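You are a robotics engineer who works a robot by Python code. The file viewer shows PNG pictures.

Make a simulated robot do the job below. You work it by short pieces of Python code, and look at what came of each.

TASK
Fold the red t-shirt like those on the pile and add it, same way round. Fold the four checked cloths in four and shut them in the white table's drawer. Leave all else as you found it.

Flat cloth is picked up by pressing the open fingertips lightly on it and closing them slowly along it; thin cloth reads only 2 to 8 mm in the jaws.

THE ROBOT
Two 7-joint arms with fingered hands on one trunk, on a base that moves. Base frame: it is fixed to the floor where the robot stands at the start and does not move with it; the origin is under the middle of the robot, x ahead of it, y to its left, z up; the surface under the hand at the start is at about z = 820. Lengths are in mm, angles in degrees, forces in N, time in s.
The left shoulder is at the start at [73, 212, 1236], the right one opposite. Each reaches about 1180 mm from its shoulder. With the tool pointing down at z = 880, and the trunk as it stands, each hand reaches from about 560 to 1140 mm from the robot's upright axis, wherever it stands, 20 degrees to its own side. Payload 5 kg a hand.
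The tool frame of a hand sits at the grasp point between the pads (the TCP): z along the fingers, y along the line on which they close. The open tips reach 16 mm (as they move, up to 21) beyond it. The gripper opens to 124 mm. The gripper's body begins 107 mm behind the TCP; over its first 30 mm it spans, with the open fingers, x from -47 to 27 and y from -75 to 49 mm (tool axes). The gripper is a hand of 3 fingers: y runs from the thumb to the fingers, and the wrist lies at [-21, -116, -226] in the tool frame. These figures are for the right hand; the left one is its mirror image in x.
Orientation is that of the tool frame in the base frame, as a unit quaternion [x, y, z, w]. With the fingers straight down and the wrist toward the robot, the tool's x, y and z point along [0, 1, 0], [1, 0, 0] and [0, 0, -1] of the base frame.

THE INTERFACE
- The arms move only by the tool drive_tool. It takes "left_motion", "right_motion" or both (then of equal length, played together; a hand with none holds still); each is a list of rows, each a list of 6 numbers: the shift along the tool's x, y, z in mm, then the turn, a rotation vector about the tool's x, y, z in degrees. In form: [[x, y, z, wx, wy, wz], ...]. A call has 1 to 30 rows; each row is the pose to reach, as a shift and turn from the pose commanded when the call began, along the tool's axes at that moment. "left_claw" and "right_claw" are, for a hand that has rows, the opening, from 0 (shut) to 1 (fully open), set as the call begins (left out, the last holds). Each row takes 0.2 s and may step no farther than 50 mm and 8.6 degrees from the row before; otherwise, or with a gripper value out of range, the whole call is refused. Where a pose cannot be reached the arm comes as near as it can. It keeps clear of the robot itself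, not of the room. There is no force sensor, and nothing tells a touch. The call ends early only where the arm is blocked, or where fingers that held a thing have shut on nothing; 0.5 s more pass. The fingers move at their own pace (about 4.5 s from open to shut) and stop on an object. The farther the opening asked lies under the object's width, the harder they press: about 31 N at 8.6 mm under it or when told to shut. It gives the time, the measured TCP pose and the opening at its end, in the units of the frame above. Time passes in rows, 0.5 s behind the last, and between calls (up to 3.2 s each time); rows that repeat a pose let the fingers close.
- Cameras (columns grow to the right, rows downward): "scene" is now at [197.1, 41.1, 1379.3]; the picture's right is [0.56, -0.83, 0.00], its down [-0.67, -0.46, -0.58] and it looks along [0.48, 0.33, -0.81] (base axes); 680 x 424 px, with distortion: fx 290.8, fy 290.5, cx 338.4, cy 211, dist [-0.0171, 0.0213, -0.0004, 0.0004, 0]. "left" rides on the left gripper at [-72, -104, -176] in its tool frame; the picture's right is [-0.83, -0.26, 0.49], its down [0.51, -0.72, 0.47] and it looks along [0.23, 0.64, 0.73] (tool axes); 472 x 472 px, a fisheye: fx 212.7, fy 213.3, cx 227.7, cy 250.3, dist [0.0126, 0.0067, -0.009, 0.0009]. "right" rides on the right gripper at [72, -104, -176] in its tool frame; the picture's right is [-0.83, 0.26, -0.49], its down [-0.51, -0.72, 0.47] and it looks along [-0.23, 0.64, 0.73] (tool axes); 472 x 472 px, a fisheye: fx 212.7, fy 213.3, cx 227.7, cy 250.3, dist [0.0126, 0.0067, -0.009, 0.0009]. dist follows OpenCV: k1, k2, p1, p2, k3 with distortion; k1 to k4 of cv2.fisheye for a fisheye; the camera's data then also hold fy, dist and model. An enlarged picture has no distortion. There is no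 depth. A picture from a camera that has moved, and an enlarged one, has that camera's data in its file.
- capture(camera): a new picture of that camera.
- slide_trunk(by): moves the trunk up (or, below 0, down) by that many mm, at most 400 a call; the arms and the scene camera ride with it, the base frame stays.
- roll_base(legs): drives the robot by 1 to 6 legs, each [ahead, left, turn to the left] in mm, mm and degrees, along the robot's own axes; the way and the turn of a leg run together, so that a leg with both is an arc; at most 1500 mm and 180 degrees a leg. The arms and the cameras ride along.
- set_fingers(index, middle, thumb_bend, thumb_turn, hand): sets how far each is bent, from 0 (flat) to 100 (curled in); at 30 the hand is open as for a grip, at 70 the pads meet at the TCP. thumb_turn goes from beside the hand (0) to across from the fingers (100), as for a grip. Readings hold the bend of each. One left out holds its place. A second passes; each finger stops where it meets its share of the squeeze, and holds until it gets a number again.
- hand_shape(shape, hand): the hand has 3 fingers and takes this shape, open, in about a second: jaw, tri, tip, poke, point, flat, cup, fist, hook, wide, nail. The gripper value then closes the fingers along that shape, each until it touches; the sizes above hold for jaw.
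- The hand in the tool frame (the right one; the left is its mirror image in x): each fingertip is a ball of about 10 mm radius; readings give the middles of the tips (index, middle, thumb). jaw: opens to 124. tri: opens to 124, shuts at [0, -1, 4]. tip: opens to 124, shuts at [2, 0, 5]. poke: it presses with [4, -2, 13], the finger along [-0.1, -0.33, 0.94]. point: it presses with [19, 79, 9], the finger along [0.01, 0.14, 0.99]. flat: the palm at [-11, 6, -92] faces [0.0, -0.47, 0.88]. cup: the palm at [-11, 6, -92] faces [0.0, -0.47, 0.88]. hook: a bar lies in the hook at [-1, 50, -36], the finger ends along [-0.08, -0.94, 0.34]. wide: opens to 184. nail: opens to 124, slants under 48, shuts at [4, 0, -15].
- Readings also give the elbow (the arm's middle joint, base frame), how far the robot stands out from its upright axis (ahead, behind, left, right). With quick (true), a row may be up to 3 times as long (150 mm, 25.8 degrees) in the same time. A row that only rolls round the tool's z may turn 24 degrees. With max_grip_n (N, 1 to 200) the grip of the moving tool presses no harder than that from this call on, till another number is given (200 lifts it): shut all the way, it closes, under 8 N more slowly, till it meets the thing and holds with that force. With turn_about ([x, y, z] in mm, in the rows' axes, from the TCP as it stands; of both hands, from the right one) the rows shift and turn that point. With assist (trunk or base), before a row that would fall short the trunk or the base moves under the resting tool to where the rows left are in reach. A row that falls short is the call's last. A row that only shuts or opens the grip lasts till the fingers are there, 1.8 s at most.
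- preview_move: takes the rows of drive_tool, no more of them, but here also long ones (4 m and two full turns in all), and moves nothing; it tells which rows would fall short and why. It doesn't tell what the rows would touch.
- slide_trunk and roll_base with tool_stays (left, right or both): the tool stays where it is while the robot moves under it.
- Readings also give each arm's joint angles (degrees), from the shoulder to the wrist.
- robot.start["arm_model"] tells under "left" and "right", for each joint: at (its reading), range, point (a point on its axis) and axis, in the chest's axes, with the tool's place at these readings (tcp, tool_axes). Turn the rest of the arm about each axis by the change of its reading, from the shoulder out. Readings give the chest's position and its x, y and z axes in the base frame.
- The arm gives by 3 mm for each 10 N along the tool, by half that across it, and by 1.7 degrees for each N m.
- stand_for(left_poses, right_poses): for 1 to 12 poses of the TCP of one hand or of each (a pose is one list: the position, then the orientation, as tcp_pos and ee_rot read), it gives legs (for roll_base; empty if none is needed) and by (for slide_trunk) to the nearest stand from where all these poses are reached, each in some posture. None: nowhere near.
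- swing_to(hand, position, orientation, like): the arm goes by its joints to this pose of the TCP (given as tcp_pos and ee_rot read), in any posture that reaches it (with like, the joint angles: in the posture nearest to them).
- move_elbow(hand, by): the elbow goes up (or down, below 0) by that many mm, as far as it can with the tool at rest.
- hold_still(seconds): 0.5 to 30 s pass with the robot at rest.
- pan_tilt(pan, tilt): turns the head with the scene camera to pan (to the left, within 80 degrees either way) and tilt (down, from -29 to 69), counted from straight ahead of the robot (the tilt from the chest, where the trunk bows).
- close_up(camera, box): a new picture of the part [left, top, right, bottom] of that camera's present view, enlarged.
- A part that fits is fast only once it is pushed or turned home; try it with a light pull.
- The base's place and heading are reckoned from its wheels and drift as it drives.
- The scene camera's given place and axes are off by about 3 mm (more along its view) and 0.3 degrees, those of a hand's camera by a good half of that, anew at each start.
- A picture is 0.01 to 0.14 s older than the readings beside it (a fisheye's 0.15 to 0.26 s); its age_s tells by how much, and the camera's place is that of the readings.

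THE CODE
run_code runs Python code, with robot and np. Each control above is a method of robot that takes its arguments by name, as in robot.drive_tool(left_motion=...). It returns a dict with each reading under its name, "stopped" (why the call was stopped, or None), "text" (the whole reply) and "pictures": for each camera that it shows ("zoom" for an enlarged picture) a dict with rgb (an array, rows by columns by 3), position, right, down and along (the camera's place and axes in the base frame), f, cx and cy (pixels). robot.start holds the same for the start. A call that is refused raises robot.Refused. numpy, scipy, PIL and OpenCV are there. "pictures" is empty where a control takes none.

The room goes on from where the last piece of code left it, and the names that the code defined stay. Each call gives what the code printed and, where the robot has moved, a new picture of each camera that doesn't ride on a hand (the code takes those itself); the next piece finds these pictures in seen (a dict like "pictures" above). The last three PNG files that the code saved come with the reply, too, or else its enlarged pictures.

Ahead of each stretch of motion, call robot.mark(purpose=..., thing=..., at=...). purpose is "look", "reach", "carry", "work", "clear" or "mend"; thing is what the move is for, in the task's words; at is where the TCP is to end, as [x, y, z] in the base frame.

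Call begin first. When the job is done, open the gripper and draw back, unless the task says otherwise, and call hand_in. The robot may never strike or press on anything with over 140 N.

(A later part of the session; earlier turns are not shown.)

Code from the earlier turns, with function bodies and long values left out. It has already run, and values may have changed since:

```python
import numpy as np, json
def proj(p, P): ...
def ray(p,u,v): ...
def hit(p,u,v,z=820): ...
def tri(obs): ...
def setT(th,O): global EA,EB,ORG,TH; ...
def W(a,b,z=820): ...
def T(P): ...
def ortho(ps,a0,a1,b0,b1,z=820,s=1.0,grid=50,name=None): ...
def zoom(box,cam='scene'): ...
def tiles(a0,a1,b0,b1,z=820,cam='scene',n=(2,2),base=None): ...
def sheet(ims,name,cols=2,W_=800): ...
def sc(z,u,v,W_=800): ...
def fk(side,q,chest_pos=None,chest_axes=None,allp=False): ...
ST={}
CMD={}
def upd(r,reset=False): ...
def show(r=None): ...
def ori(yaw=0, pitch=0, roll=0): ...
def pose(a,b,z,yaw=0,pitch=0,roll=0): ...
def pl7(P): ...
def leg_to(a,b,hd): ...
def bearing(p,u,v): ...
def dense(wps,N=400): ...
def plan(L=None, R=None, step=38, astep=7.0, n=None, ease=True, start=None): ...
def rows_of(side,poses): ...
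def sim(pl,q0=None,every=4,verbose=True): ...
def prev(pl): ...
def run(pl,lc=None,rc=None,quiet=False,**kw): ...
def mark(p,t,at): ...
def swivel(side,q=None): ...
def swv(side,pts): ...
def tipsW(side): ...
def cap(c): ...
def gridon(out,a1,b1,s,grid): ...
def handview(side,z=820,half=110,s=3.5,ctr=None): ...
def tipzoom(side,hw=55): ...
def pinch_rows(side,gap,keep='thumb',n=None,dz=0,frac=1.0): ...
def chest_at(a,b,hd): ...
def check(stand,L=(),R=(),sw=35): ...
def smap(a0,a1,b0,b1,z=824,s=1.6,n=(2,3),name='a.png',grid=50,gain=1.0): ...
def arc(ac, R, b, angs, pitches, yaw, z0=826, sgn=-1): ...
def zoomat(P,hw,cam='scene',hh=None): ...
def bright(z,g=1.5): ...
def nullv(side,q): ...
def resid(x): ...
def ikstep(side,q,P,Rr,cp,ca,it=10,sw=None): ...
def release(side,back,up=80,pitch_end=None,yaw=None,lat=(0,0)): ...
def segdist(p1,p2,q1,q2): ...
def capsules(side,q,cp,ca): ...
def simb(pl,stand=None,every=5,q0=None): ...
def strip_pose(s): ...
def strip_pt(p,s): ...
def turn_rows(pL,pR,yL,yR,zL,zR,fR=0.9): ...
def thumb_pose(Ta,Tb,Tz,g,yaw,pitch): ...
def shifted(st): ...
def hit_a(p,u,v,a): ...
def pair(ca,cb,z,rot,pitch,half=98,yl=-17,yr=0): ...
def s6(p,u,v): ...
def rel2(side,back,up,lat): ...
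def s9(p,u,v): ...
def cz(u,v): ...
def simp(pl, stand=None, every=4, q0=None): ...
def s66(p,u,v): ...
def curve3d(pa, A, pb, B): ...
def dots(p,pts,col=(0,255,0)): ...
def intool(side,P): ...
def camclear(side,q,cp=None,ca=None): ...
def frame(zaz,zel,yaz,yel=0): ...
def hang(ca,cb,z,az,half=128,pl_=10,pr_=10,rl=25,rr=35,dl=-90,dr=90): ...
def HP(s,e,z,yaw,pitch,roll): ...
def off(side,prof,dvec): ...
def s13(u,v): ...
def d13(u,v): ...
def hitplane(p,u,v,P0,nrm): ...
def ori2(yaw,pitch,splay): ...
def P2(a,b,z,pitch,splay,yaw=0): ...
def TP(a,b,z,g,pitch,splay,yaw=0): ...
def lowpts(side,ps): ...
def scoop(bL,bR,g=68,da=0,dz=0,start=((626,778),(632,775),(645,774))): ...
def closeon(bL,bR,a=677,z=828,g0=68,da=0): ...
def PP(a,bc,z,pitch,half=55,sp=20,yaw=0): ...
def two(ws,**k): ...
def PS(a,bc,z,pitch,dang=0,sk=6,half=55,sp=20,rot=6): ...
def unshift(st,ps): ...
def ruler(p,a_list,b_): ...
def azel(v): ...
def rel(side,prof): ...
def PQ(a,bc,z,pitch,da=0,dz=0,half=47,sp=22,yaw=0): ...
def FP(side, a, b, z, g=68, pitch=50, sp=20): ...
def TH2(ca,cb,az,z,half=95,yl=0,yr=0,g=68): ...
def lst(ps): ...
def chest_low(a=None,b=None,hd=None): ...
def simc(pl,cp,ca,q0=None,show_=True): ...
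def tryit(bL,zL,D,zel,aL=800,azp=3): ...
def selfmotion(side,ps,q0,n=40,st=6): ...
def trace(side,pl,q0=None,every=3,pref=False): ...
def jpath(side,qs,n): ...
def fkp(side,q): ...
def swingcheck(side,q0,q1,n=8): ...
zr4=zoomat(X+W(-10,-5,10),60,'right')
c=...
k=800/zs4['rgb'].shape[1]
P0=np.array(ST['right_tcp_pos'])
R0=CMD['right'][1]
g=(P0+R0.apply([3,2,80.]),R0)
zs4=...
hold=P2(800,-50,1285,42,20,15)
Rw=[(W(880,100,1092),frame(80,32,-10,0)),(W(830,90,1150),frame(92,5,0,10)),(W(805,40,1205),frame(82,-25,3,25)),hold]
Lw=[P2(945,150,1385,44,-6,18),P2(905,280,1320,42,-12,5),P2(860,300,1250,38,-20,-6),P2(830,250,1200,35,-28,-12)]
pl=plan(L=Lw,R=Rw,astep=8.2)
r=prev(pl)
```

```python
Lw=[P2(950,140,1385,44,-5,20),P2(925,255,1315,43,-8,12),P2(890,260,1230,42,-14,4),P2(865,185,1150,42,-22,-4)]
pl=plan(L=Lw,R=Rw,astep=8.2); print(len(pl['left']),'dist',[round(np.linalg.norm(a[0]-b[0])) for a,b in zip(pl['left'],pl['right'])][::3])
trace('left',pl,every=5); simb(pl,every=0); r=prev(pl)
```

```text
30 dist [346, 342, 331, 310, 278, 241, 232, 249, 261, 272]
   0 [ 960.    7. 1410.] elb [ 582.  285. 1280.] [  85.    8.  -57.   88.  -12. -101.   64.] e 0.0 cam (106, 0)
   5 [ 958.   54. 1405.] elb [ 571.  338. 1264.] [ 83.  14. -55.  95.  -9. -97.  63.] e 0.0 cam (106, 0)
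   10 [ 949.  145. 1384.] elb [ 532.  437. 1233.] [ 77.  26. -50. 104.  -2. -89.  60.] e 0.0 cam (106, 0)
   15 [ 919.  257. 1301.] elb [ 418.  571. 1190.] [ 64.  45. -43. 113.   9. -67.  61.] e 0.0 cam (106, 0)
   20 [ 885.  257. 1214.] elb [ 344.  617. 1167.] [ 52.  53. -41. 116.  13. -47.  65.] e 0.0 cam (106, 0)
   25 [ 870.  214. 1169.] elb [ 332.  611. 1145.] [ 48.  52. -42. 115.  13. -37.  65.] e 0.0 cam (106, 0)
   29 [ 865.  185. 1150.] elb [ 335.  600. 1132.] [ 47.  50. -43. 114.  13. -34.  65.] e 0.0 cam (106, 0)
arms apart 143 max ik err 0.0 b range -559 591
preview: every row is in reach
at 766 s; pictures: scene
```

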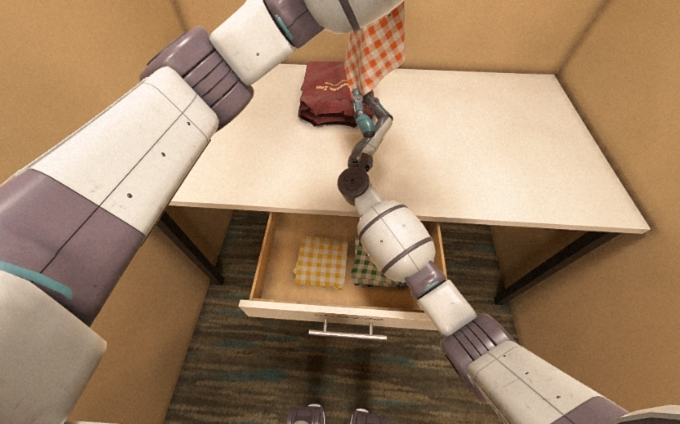

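```python
mark('carry','orange checked cloth',hold); run(pl)
```

```text
left tcp [ 864.7  184.6 1150.4] err [-0.3 -0.4  0.4] rot err [-0.   0.1 -0.1] gap 0.0 elb [ 335.  600. 1133.] q [47.2, 49.8, -43.8, 113.8, 12.1, -34.1, 65.6]
    tips [[-9.0, 4.0, 4.6], [10.4, 5.3, 7.5], [1.2, -9.3, 2.8]] bend [70.0, 70.0, 71.0, 100.0]
right tcp [ 798.8  -50.1 1285. ] err [-1.2 -0.1  0. ] rot err [-0.2 -0.3  0.2] gap 0.0 elb [ 371. -560. 1254.] q [69.6, 57.6, -57.5, 124.1, 27.2, -38.2, 67.6]
    tips [[7.9, 5.0, 6.1], [-17.1, 1.2, 3.3], [-1.2, -6.6, 3.7]] bend [69.0, 72.0, 70.0, 100.0]
t 772.9 base [103.  37.] 0.3 out [790.0, 260.0, 660.0, 690.0] chest [  92.   38. 1376.] trunk [-556.0, 7.0] head [4.9, 55.9]
at 773 s; pictures: scene
```

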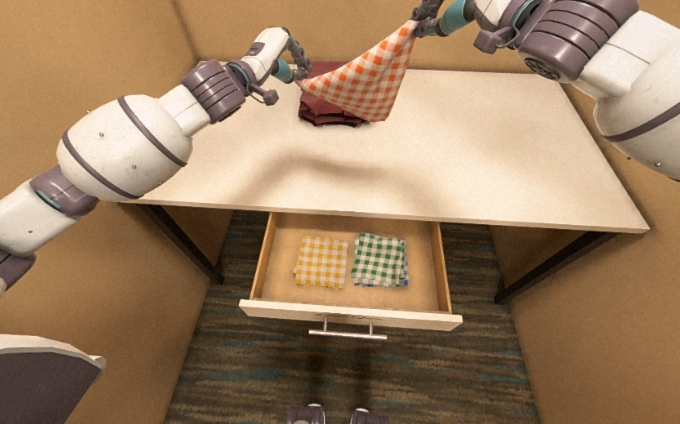

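```python
zs=zoomat(W(830,60,1130),110); l0=cap('left'); r0=cap('right')
sheet([zs,l0,r0],'b.png',cols=2)
```

```text
at 774 s; pictures: b.png
```

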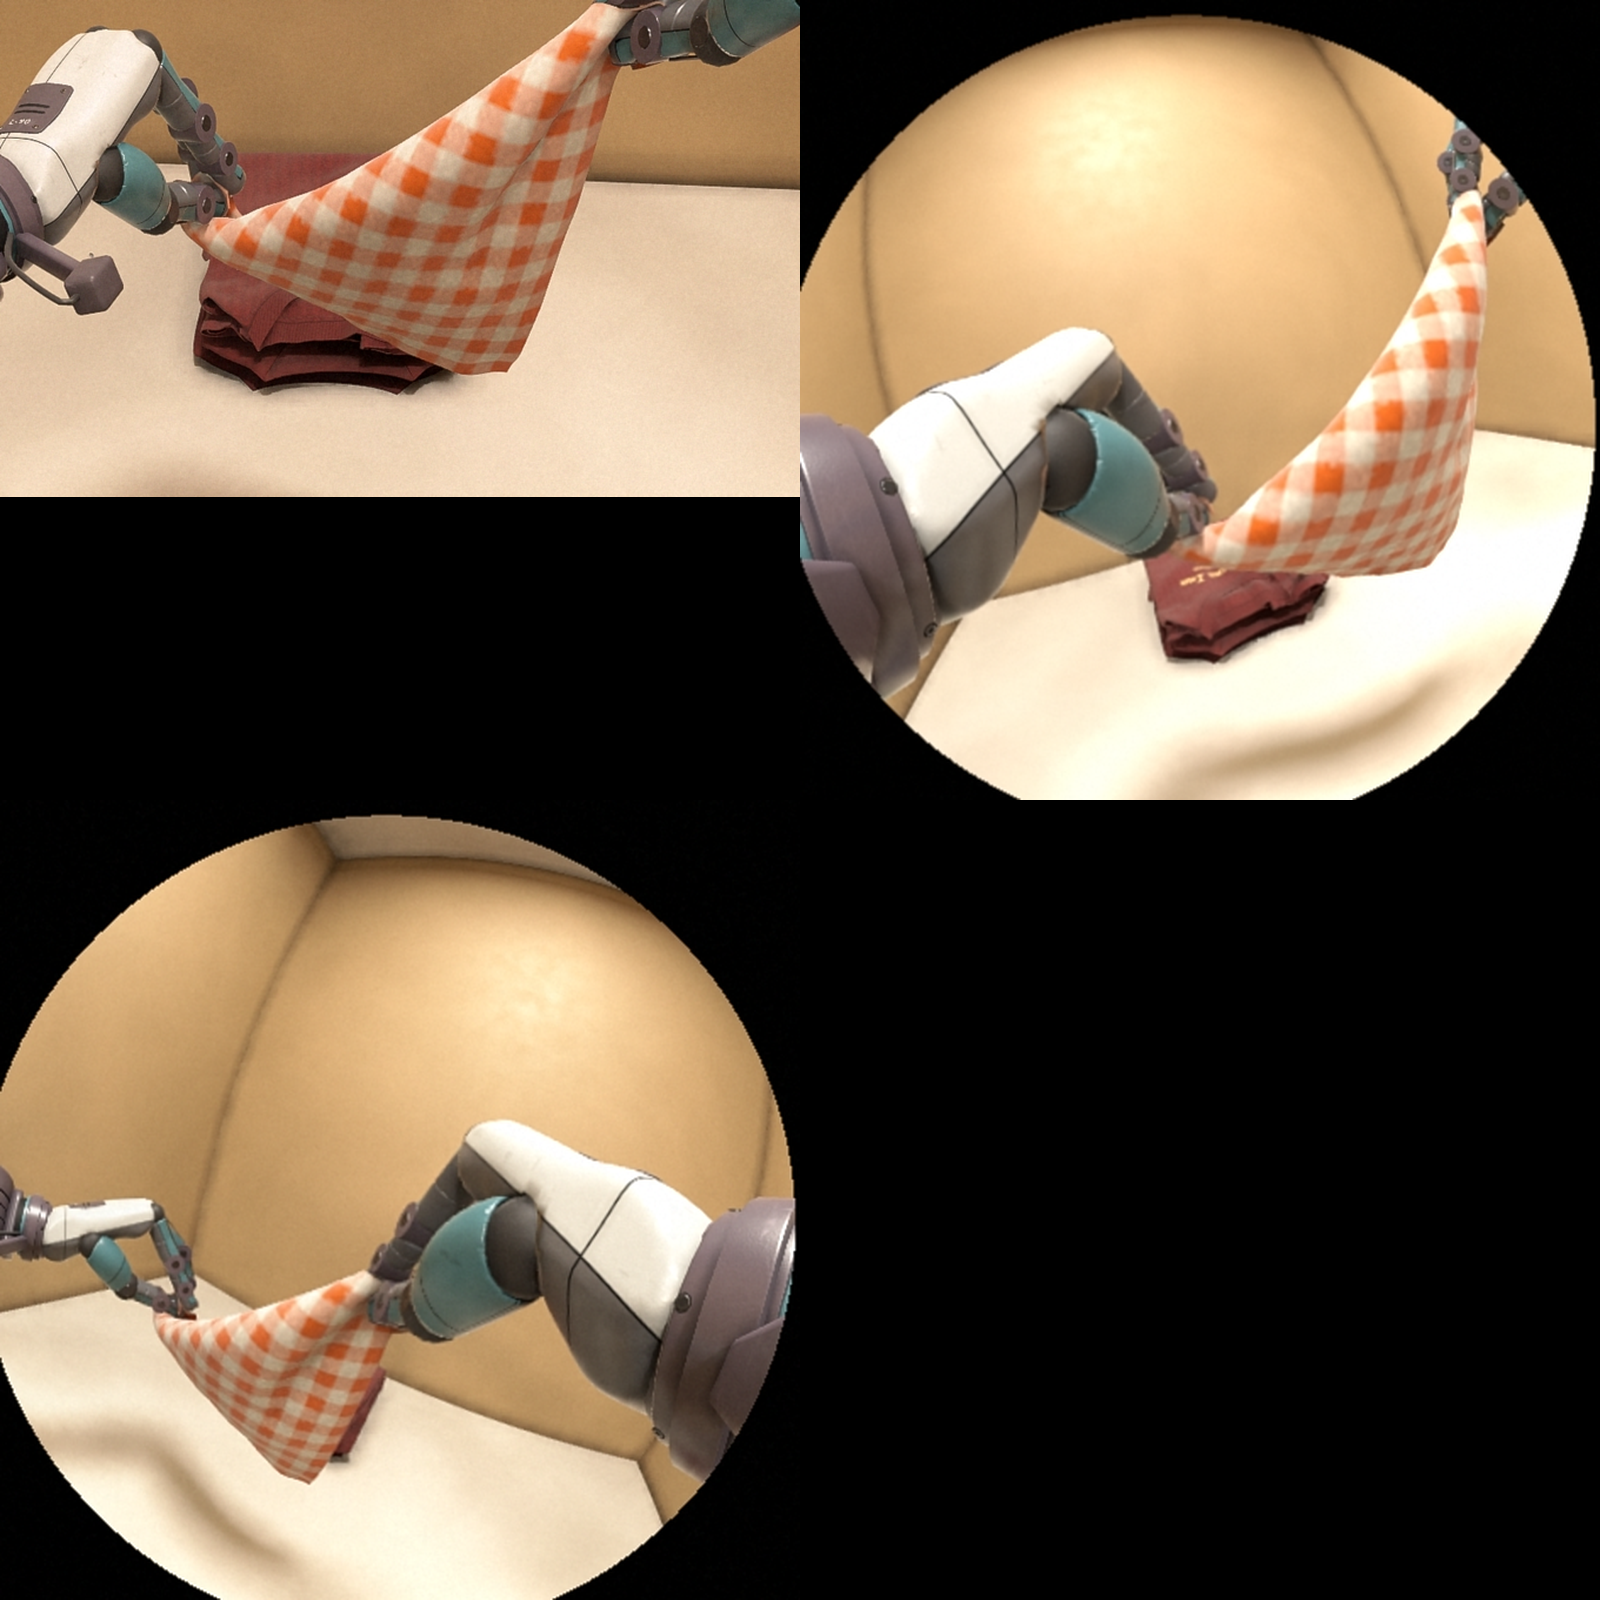

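```python
e=P2(810,215,1120,48,-24,-6); mark('clear','orange checked cloth',e)
p0=CMD['left']
pl={'left':[(p0[0]+W(0,-2*i,-2*i),p0[1]) for i in range(1,4)]}
pl['left']+=plan(L=[P2(850,205,1155,43,-22,-4),e],step=14,start={'left':pl['left'][-1]})['left']
r=prev(pl)
if 'every row' in r['text']: run(pl,lc=0.32)
```

```text
preview: every row is in reach
left tcp [ 809.8  214.7 1120.3] err [-0.2 -0.3  0.3] rot err [-0.   0.2  0. ] gap 40.3 elb [ 257.  624. 1109.] q [31.9, 53.6, -34.4, 117.9, 1.6, -21.7, 70.7]
    tips [[-7.3, 30.1, 4.6], [14.9, 30.4, 5.2], [0.2, -30.6, 4.0]] bend [57.0, 57.0, 57.0, 100.0]
right tcp [ 798.9  -49.8 1285. ] err [-1.1  0.2  0. ] rot err [-0.2 -0.2  0.2] gap 0.0 elb [ 371. -560. 1253.] q [69.7, 57.7, -57.4, 124.2, 27.2, -38.2, 67.6]
    tips [[7.9, 5.0, 6.1], [-17.1, 1.2, 3.3], [-1.2, -6.6, 3.7]] bend [69.0, 72.0, 70.0, 100.0]
t 776.4 base [103.  37.] 0.3 out [760.0, 260.0, 680.0, 690.0] chest [  93.   38. 1376.] trunk [-556.0, 7.0] head [4.9, 55.9]
at 776 s; pictures: scene
```

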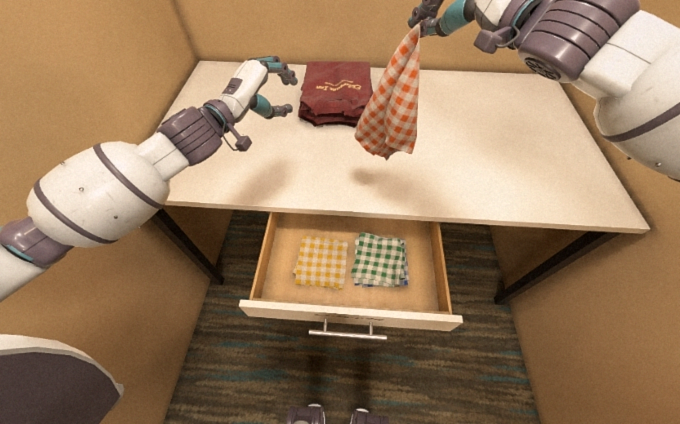

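```python
zs=zoomat(W(800,-40,1100),90); zl=zoomat(W(800,-40,1090),100,'left'); zr=zoomat(W(800,-40,1060),80,'right')
sheet([zs,zl,zr],'b.png',cols=2)
```

```text
at 777 s; pictures: b.png
```

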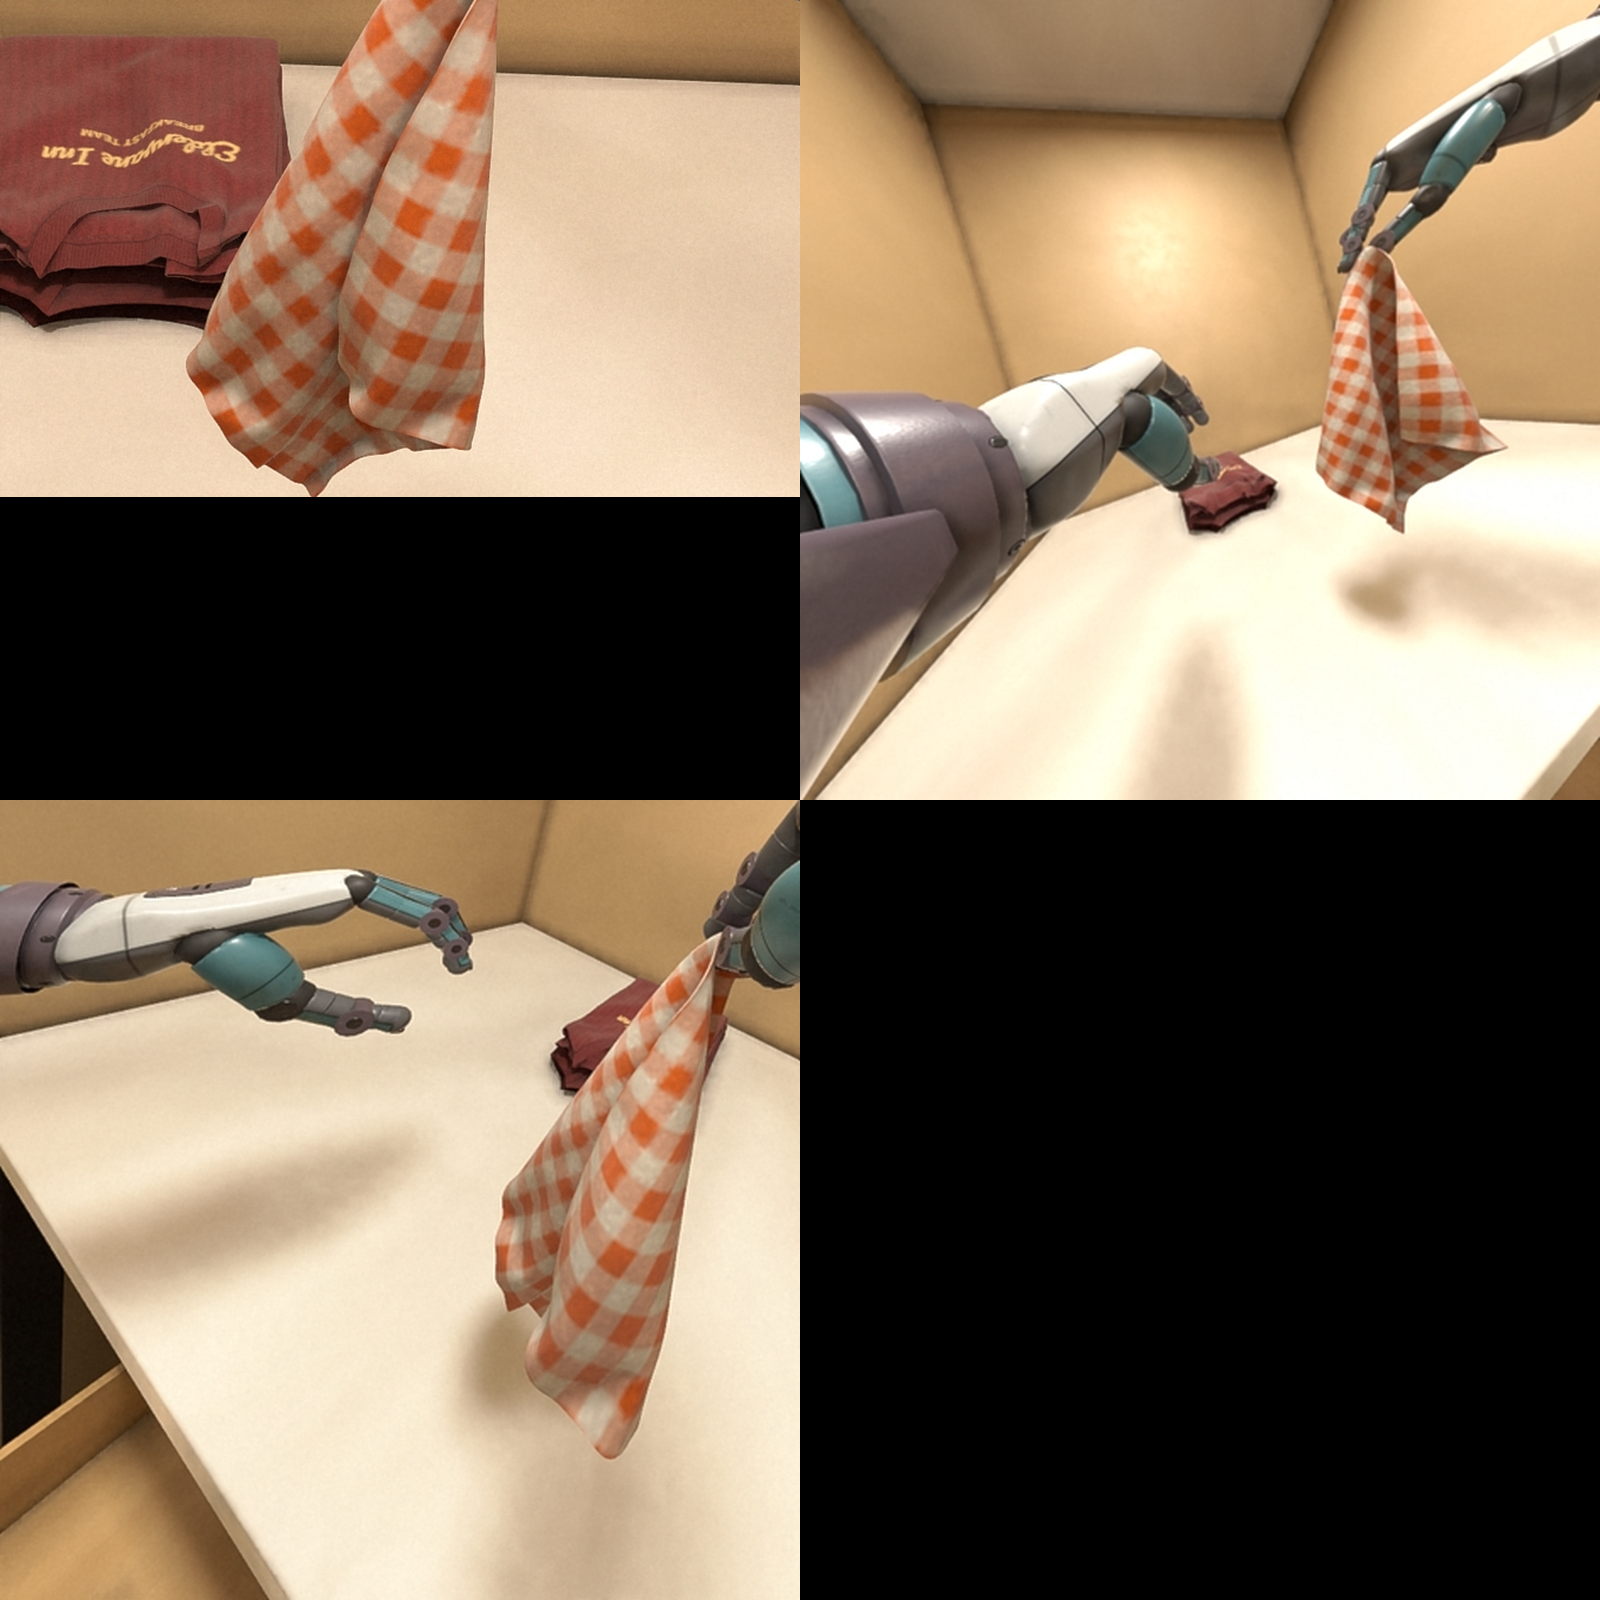

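```python
zs=zoomat(W(770,-20,1030),50); zl=zoomat(W(780,-30,1080),50,'left'); zr=zoomat(W(770,-20,1030),42,'right')
sheet([zs,zl,zr],'b.png',cols=2)
```

```text
at 781 s; pictures: b.png
```

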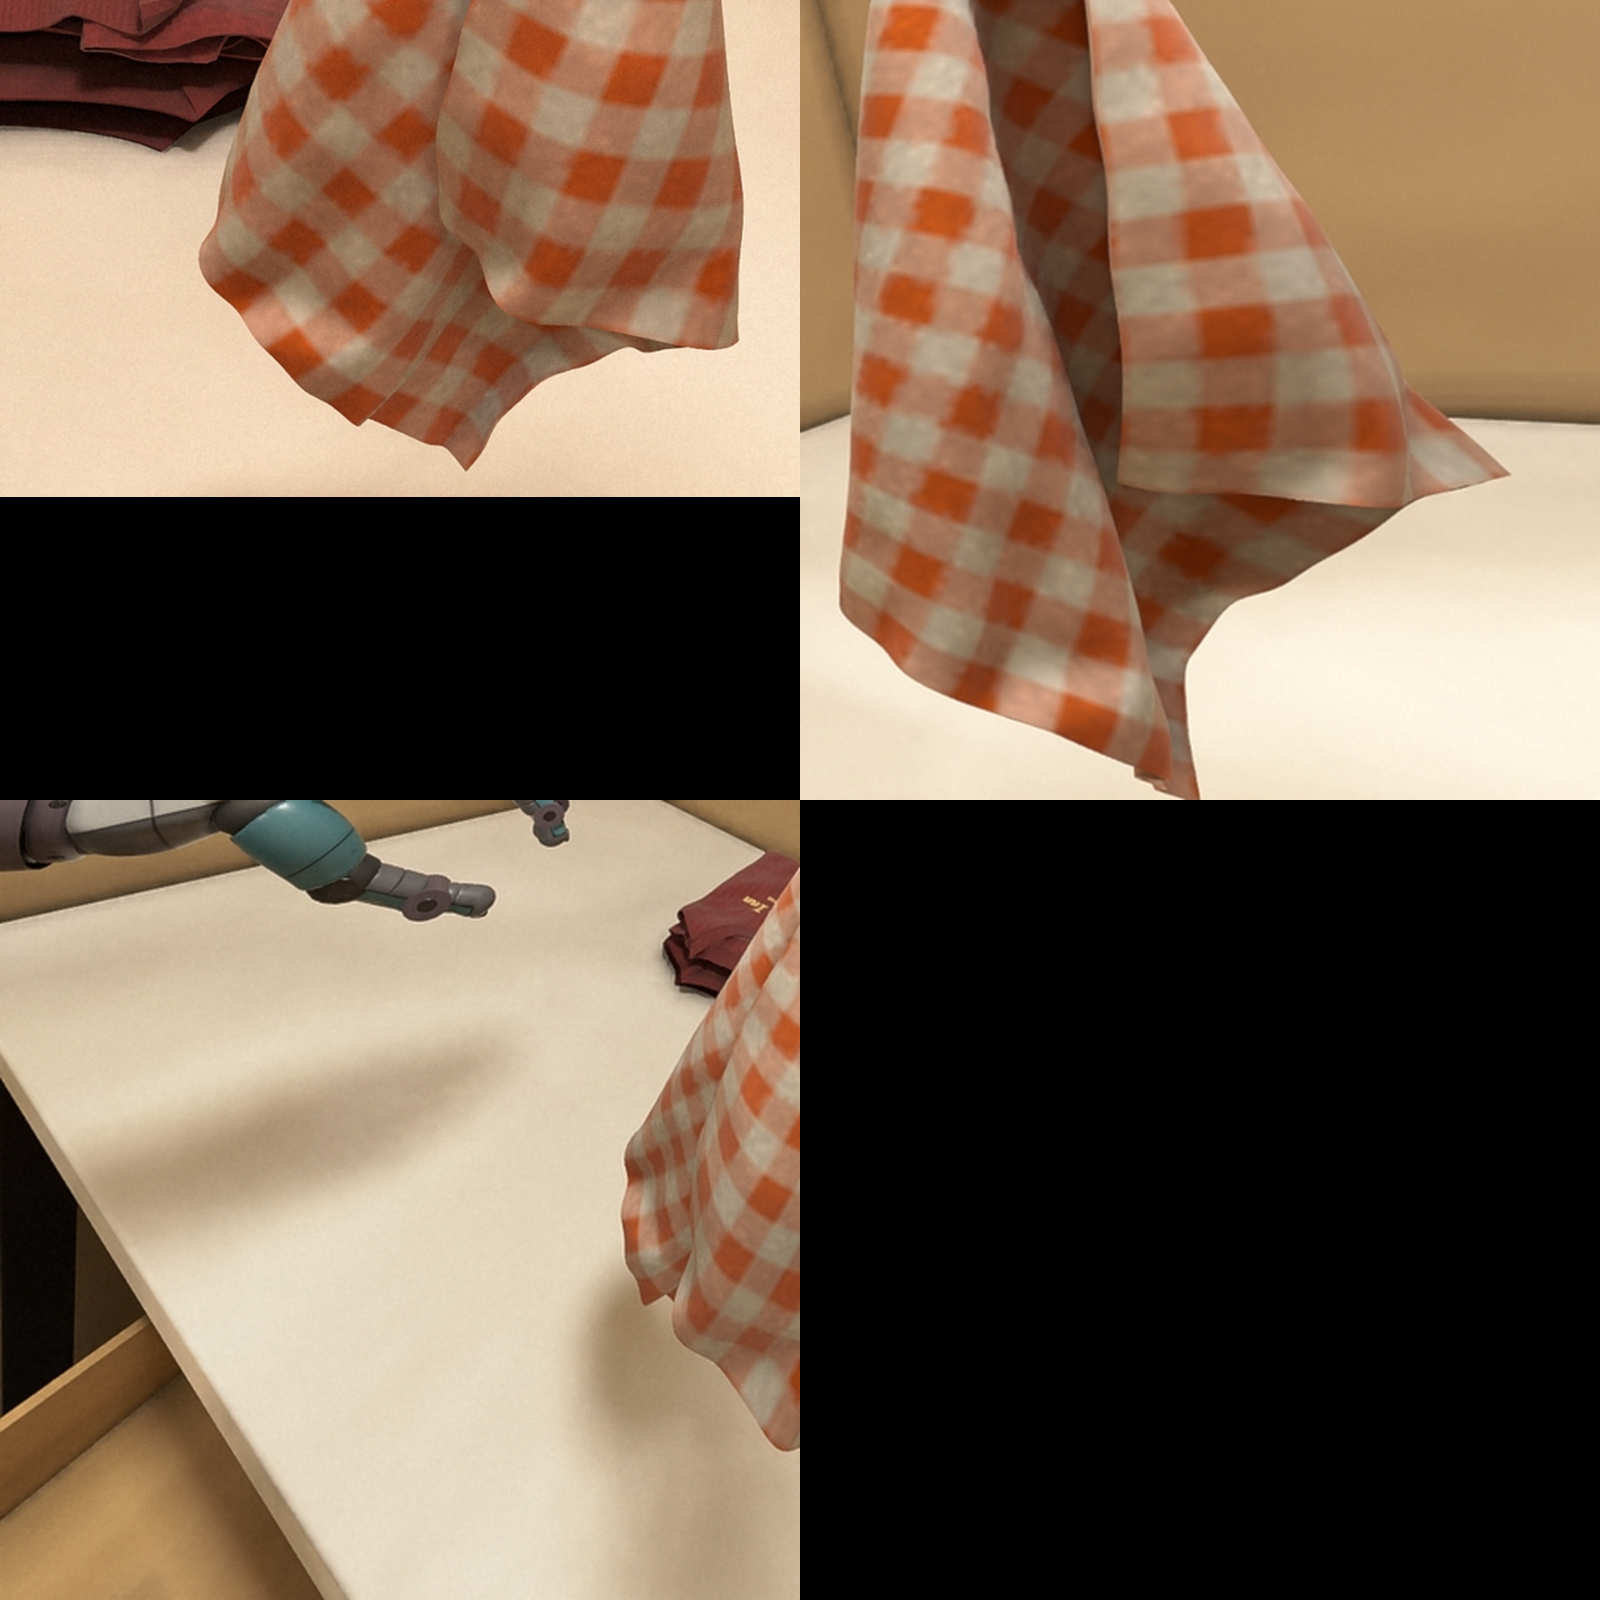

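```python
c=curve3d(zl,[(708,475),(660,488),(610,505),(560,505),(500,500),(440,495),(380,490),(320,485)],zs,[(738,343),(690,347),(630,340),(580,326),(535,322),(500,305),(480,262),(450,235),(440,210),(438,180)])
print('edge up'); c=curve3d(zl,[(322,400),(320,300),(310,200),(295,100)],zs,[(440,210),(437,130),(445,70),(465,0)])
print('other'); c=curve3d(zl,[(42,610),(100,672),(200,715),(300,750),(365,778)],zs,[(200,262),(235,305),(280,365),(320,395),(360,426)])
print(T(zl['position']).round())
```

```text
(708, 475) [ 725.  -82. 1042.] 0.0
(660, 488) [ 730.  -74. 1040.] 0.0
(610, 505) [ 731.  -57. 1041.] 0.0
(560, 505) [ 735.  -46. 1043.] 0.1
(500, 500) [ 744.  -43. 1044.] 0.1
(440, 495) [ 754.  -38. 1045.] 0.0
(380, 490) [ 762.  -31. 1047.] 0.0
(320, 485) [ 775.  -28. 1047.] 0.0
edge up
(322, 400) [ 766.  -23. 1079.] 0.0
(320, 300) [ 760.  -22. 1111.] 0.0
(310, 200) [ 754.  -21. 1138.] 3.9
(295, 100) [ 740.  -15. 1160.] 14.2
other
(42, 610) [ 808.   45. 1005.] 14.5
(100, 672) [802.  43. 994.] 2.6
(200, 715) [786.  27. 984.] 0.0
(300, 750) [772.  10. 973.] 0.0
(365, 778) [771. -11. 955.] 0.0
[ 601.  242. 1170.]
at 781 s; pictures: none, as the robot has not moved
```

```python
e=P2(815,-20,1290,36,-12,42); pl=plan(R=[e],astep=4.5,step=15); trace('right',pl,every=4); print(lowpts('right',e),[azel(e[1].apply(v)) for v in np.eye(3)])
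r=prev(pl)
if 'every row' in r['text']:
    mark('work','orange checked cloth',e); run(pl)
```

```text
0 [ 801.  -48. 1285.] elb [ 375. -559. 1258.] [ 71.  57. -58. 124.  28. -38.  66.] e 0.0 cam (106, 0)
   4 [ 809.  -32. 1288.] elb [ 403. -547. 1288.] [ 79.  55. -65. 122.  34. -41.  52.] e 0.0 cam (106, 0)
   8 [ 815.  -20. 1290.] elb [ 425. -533. 1310.] [ 85.  53. -69. 121.  37. -44.  42.] e 0.0 cam (106, 0)
{'wrist': array([ 629., -152., 1404.]), 'cam': array([ 612.,  -59., 1356.]), 'body': array([ 719.,  -90., 1336.])} [array([125., -10.]), array([42., 36.]), array([ 22., -52.])]
preview: every row is in reach
left tcp [ 809.8  214.7 1120.4] err [-0.2 -0.3  0.4] rot err [0.1 0.2 0. ] gap 40.3 elb [ 257.  625. 1109.] q [32.0, 53.7, -34.5, 117.8, 1.6, -21.8, 70.7]
    tips [[-7.3, 30.1, 4.6], [14.9, 30.4, 5.2], [0.2, -30.6, 4.0]] bend [57.0, 57.0, 57.0, 100.0]
right tcp [ 813.8  -20.4 1290.5] err [-1.2 -0.4  0.5] rot err [ 0.  -0.1 -0. ] gap 0.0 elb [ 424. -533. 1310.] q [84.9, 52.9, -69.3, 121.1, 36.8, -44.8, 42.0]
    tips [[7.9, 5.0, 6.1], [-17.1, 1.2, 3.3], [-1.2, -6.6, 3.7]] bend [69.0, 72.0, 70.0, 100.0]
t 785.2 base [103.  37.] 0.3 out [760.0, 260.0, 680.0, 660.0] chest [  93.   38. 1376.] trunk [-556.0, 7.0] head [4.9, 55.9]
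at 785 s; pictures: scene
```

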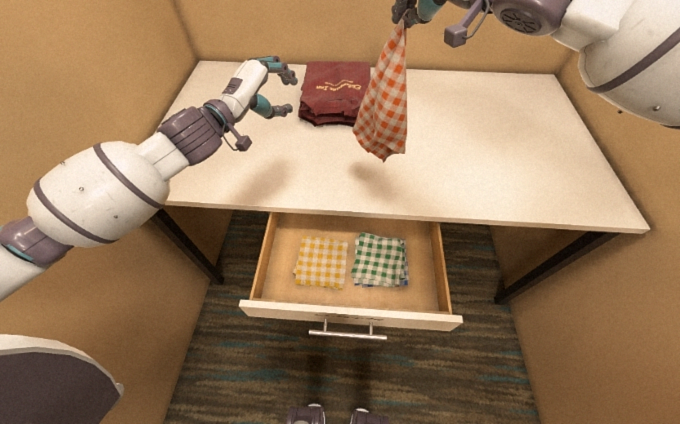

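```python
zs=zoomat(W(815,0,1050),65); zl=zoomat(W(815,-10,1090),65,'left'); zr=cap('right')
sheet([zs,zl,zr],'b.png',cols=2)
```

```text
at 786 s; pictures: b.png
```

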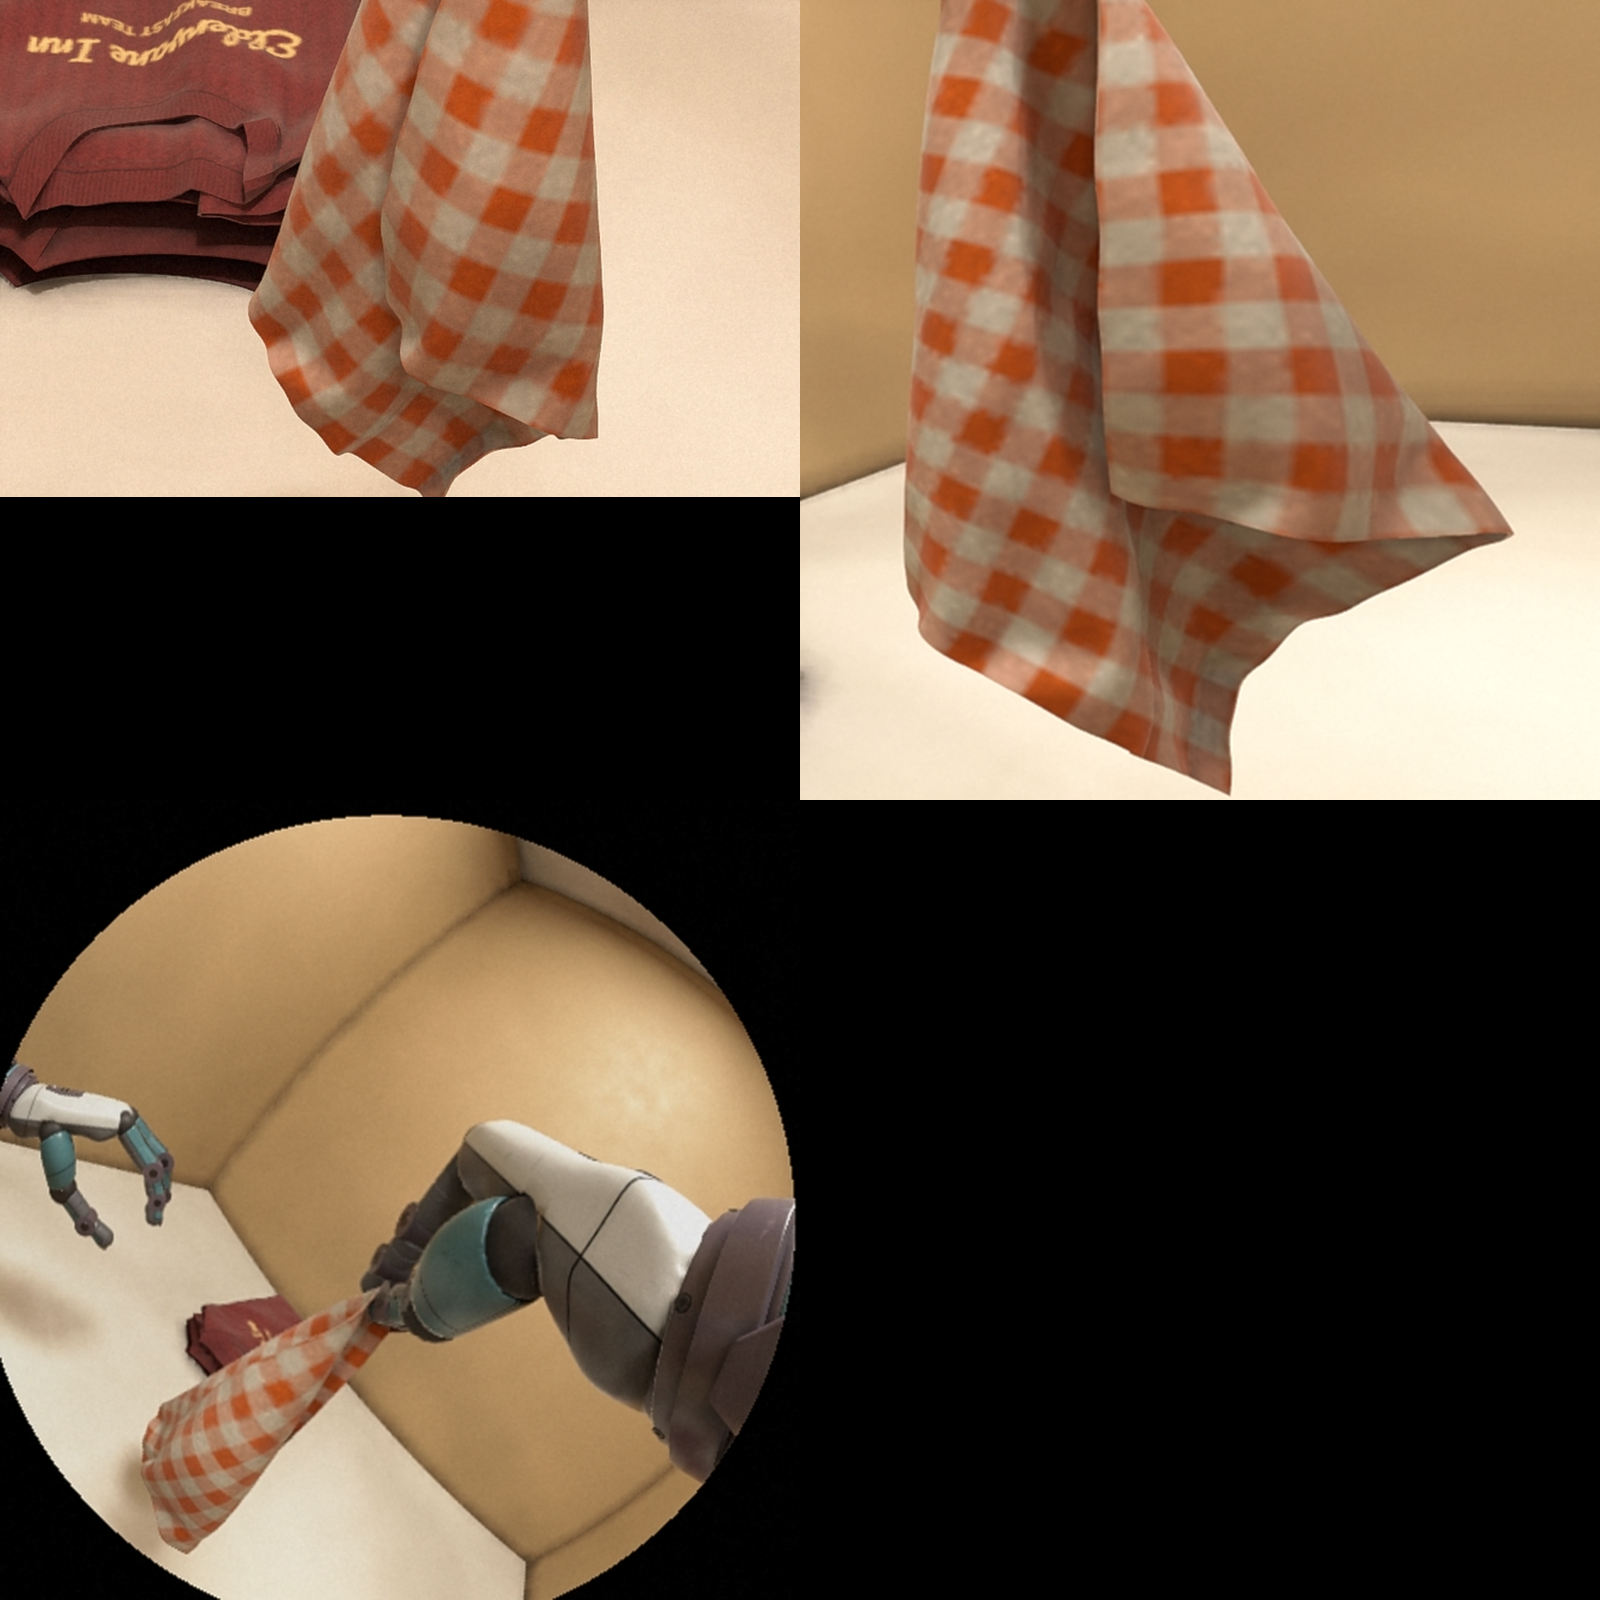

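```python
c=curve3d(zl,[(712,534),(640,538),(560,541),(500,538),(450,524),(400,512),(350,505),(312,493)],zs,[(597,437),(560,437),(520,422),(480,400),(435,387),(410,372),(400,350),(402,325),(388,300),(386,260)])
print('edge up'); c2=curve3d(zl,[(305,400),(298,300),(298,200),(297,100)],zs,[(388,300),(382,220),(385,180),(395,130),(412,80),(420,0)])
print('other'); c3=curve3d(zl,[(108,590),(122,635),(200,680),(270,722),(335,753),(430,795)],zs,[(248,313),(270,360),(300,420),(340,455),(400,483),(430,505)])
```

```text
(712, 534) [ 746.  -81. 1021.] 0.0
(640, 538) [ 743.  -42. 1034.] 0.0
(560, 541) [ 748.  -20. 1039.] 0.0
(500, 538) [ 752.   -4. 1045.] 0.0
(450, 524) [ 761.    0. 1048.] 0.1
(400, 512) [7.74e+02 1.00e+00 1.05e+03] 0.0
(350, 505) [ 785.    6. 1051.] 0.1
(312, 493) [ 796.    7. 1054.] 0.1
edge up
(305, 400) [ 786.   12. 1092.] 0.0
(298, 300) [ 780.   12. 1128.] 0.0
(298, 200) [ 775.    9. 1161.] 0.1
(297, 100) [ 767.   10. 1192.] 0.8
other
(108, 590) [ 832.   66. 1015.] 11.3
(122, 635) [841.  64. 997.] 3.5
(200, 680) [820.  53. 986.] 0.1
(270, 722) [806.  40. 972.] 0.1
(335, 753) [799.  23. 956.] 0.0
(430, 795) [809. -28. 911.] 0.4
at 786 s; pictures: none, as the robot has not moved
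```

```python
zs=zoomat(W(785,0,1150),42); zl=zoomat(W(785,0,1160),45,'left'); zs5=zoomat(W(785,0,1090),42); zr=zoomat(W(790,-10,1150),45,'right')
sheet([zs,zl,zs5,zr],'b.png',cols=2)
```

```text
at 787 s; pictures: b.png
```

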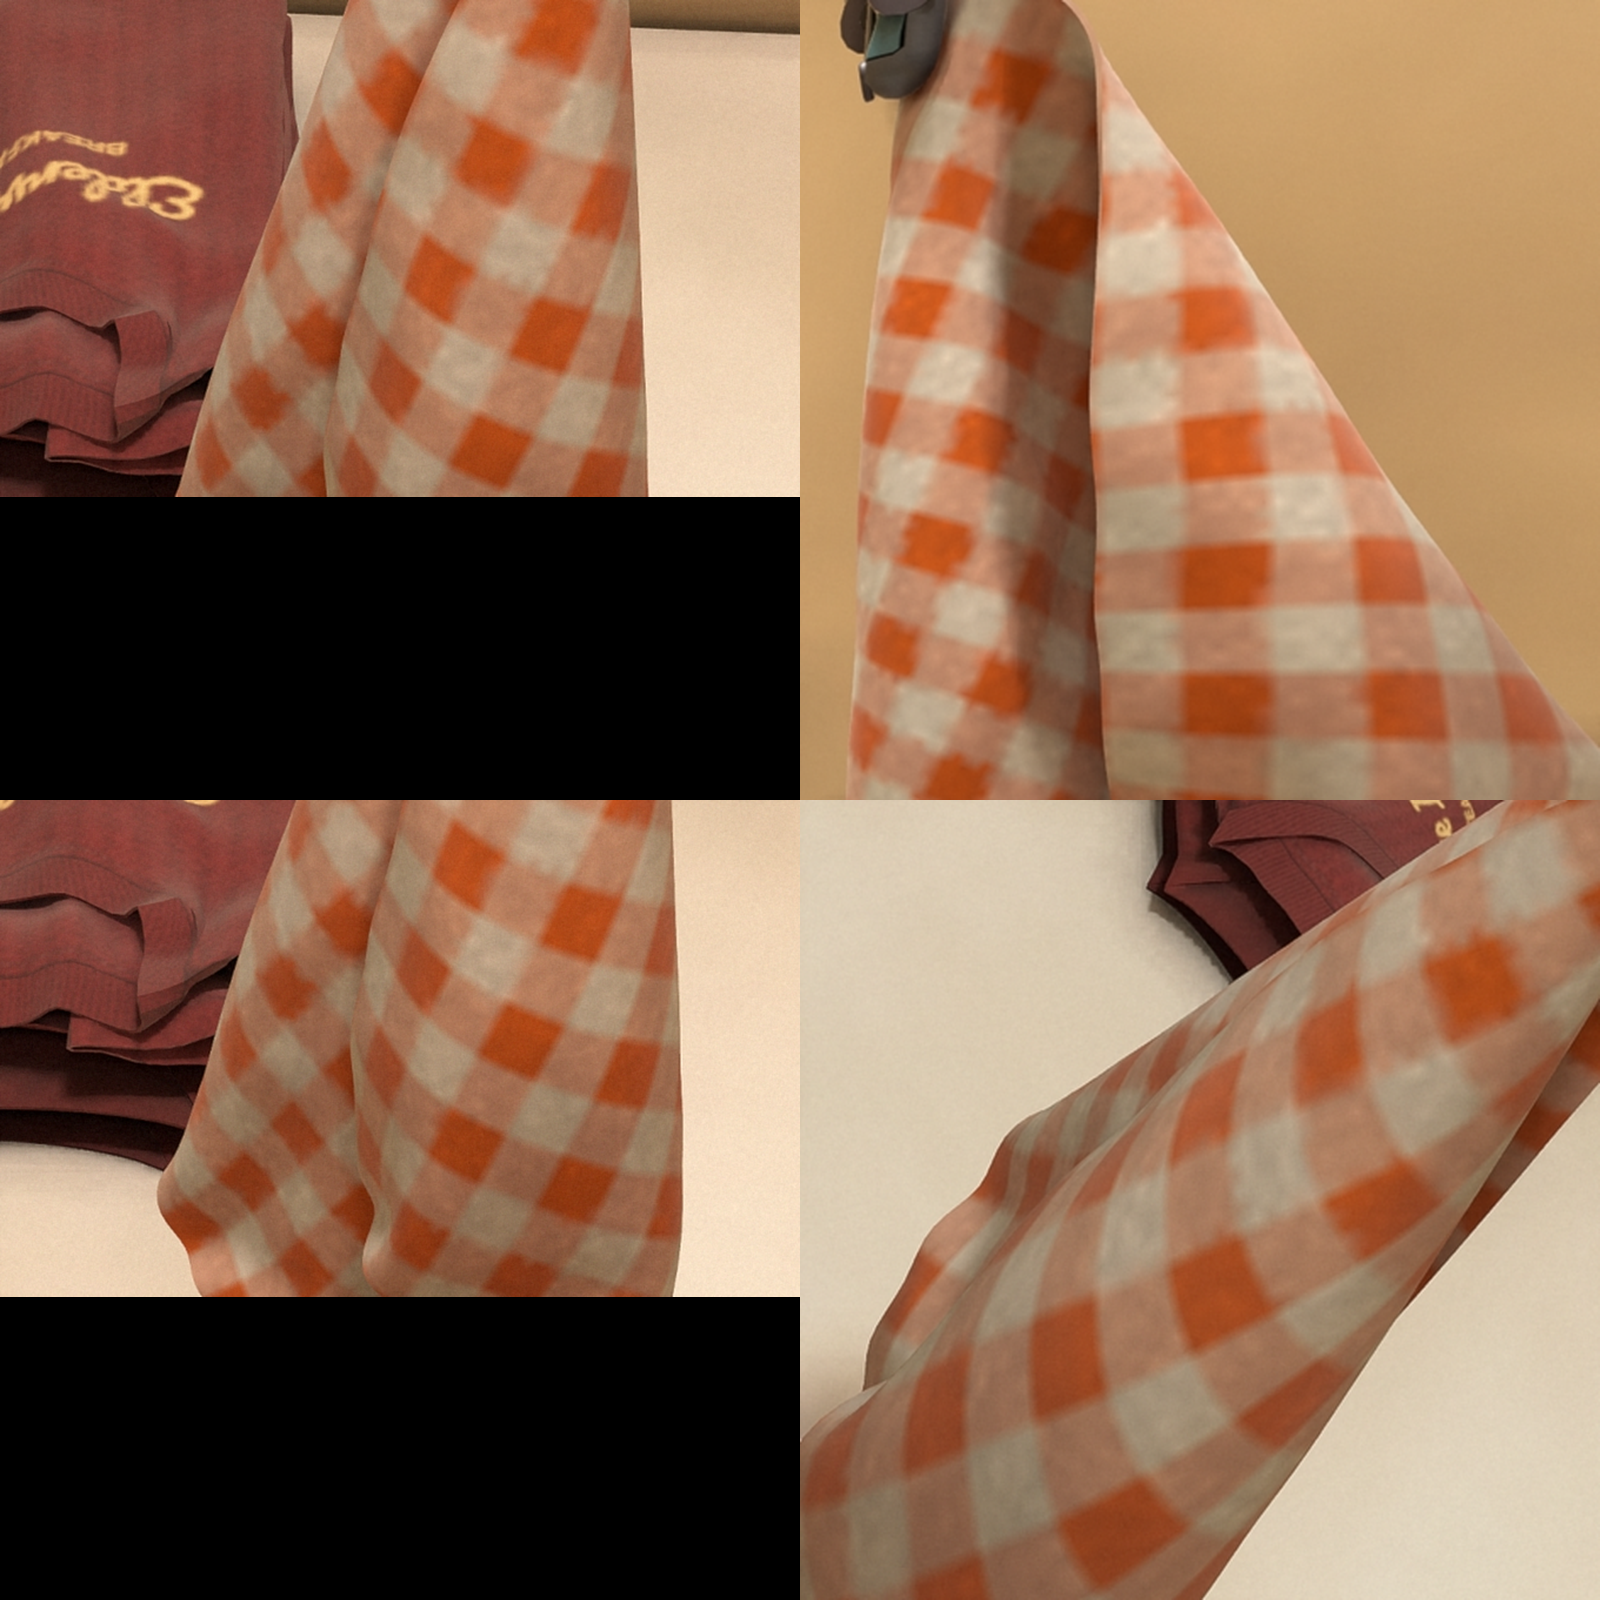

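```python
def match(pa,A,pb,B):
    for a in A:
        best=min(((tri([sc(pa,*a),sc(pb,*b)]),b) for b in B),key=lambda x:x[0][1][0]); print(a,best[1],T(best[0][0]).round(),round(best[0][1][0],1))
print('near sheet col2'); match(zl,[(415,318),(425,447),(428,575),(428,705)],zs,[(555,25),(497,160),(440,277),(393,380)])
print('col4'); match(zl,[(590,570),(605,708)],zs,[(603,205),(550,335),(490,452),(603,480)])
print('wall'); match(zl,[(160,195),(115,307),(185,443),(138,545),(255,240),(200,685),(90,648)],zs,[(390,85),(325,160),(315,330),(258,398),(215,455),(265,240)])
print('edge'); c=curve3d(zl,[(300,100),(298,200),(293,300),(291,400),(296,500),(296,600),(302,700),(308,790)],zs,[(460,0),(420,90),(385,170),(355,260),(338,350),(326,430),(328,495)])
```

```text
near sheet col2
(415, 318) (497, 160) [ 766.  -16. 1185.] 0.4
(425, 447) (440, 277) [ 765.   -7. 1157.] 0.6
(428, 575) (393, 380) [ 765.    0. 1129.] 0.6
(428, 705) (393, 380) [ 781.   -4. 1105.] 10.9
col4
(590, 570) (490, 452) [ 752.  -23. 1122.] 0.0
(605, 708) (603, 480) [ 779.  -57. 1086.] 7.1
wall
(160, 195) (390, 85) [ 770.   20. 1216.] 17.5
(115, 307) (390, 85) [ 794.   17. 1200.] 14.9
(185, 443) (390, 85) [ 809.    6. 1174.] 2.0
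(138, 545) (325, 160) [ 818.   19. 1150.] 1.4
(255, 240) (390, 85) [ 768.   13. 1207.] 6.3
(200, 685) (315, 330) [ 811.   17. 1109.] 0.8
(90, 648) (265, 240) [ 827.   32. 1124.] 0.3
edge
(300, 100) [ 760.    2. 1232.] 7.2
(298, 200) [ 773.   -3. 1218.] 1.0
(293, 300) [7.770e+02 1.000e+00 1.198e+03] 0.1
(291, 400) [ 778.    8. 1175.] 0.1
(296, 500) [ 780.   11. 1152.] 0.1
(296, 600) [ 784.   13. 1128.] 0.1
(302, 700) [ 789.   13. 1103.] 0.1
(308, 790) [ 794.   11. 1078.] 0.0
at 787 s; pictures: none, as the robot has not moved
```

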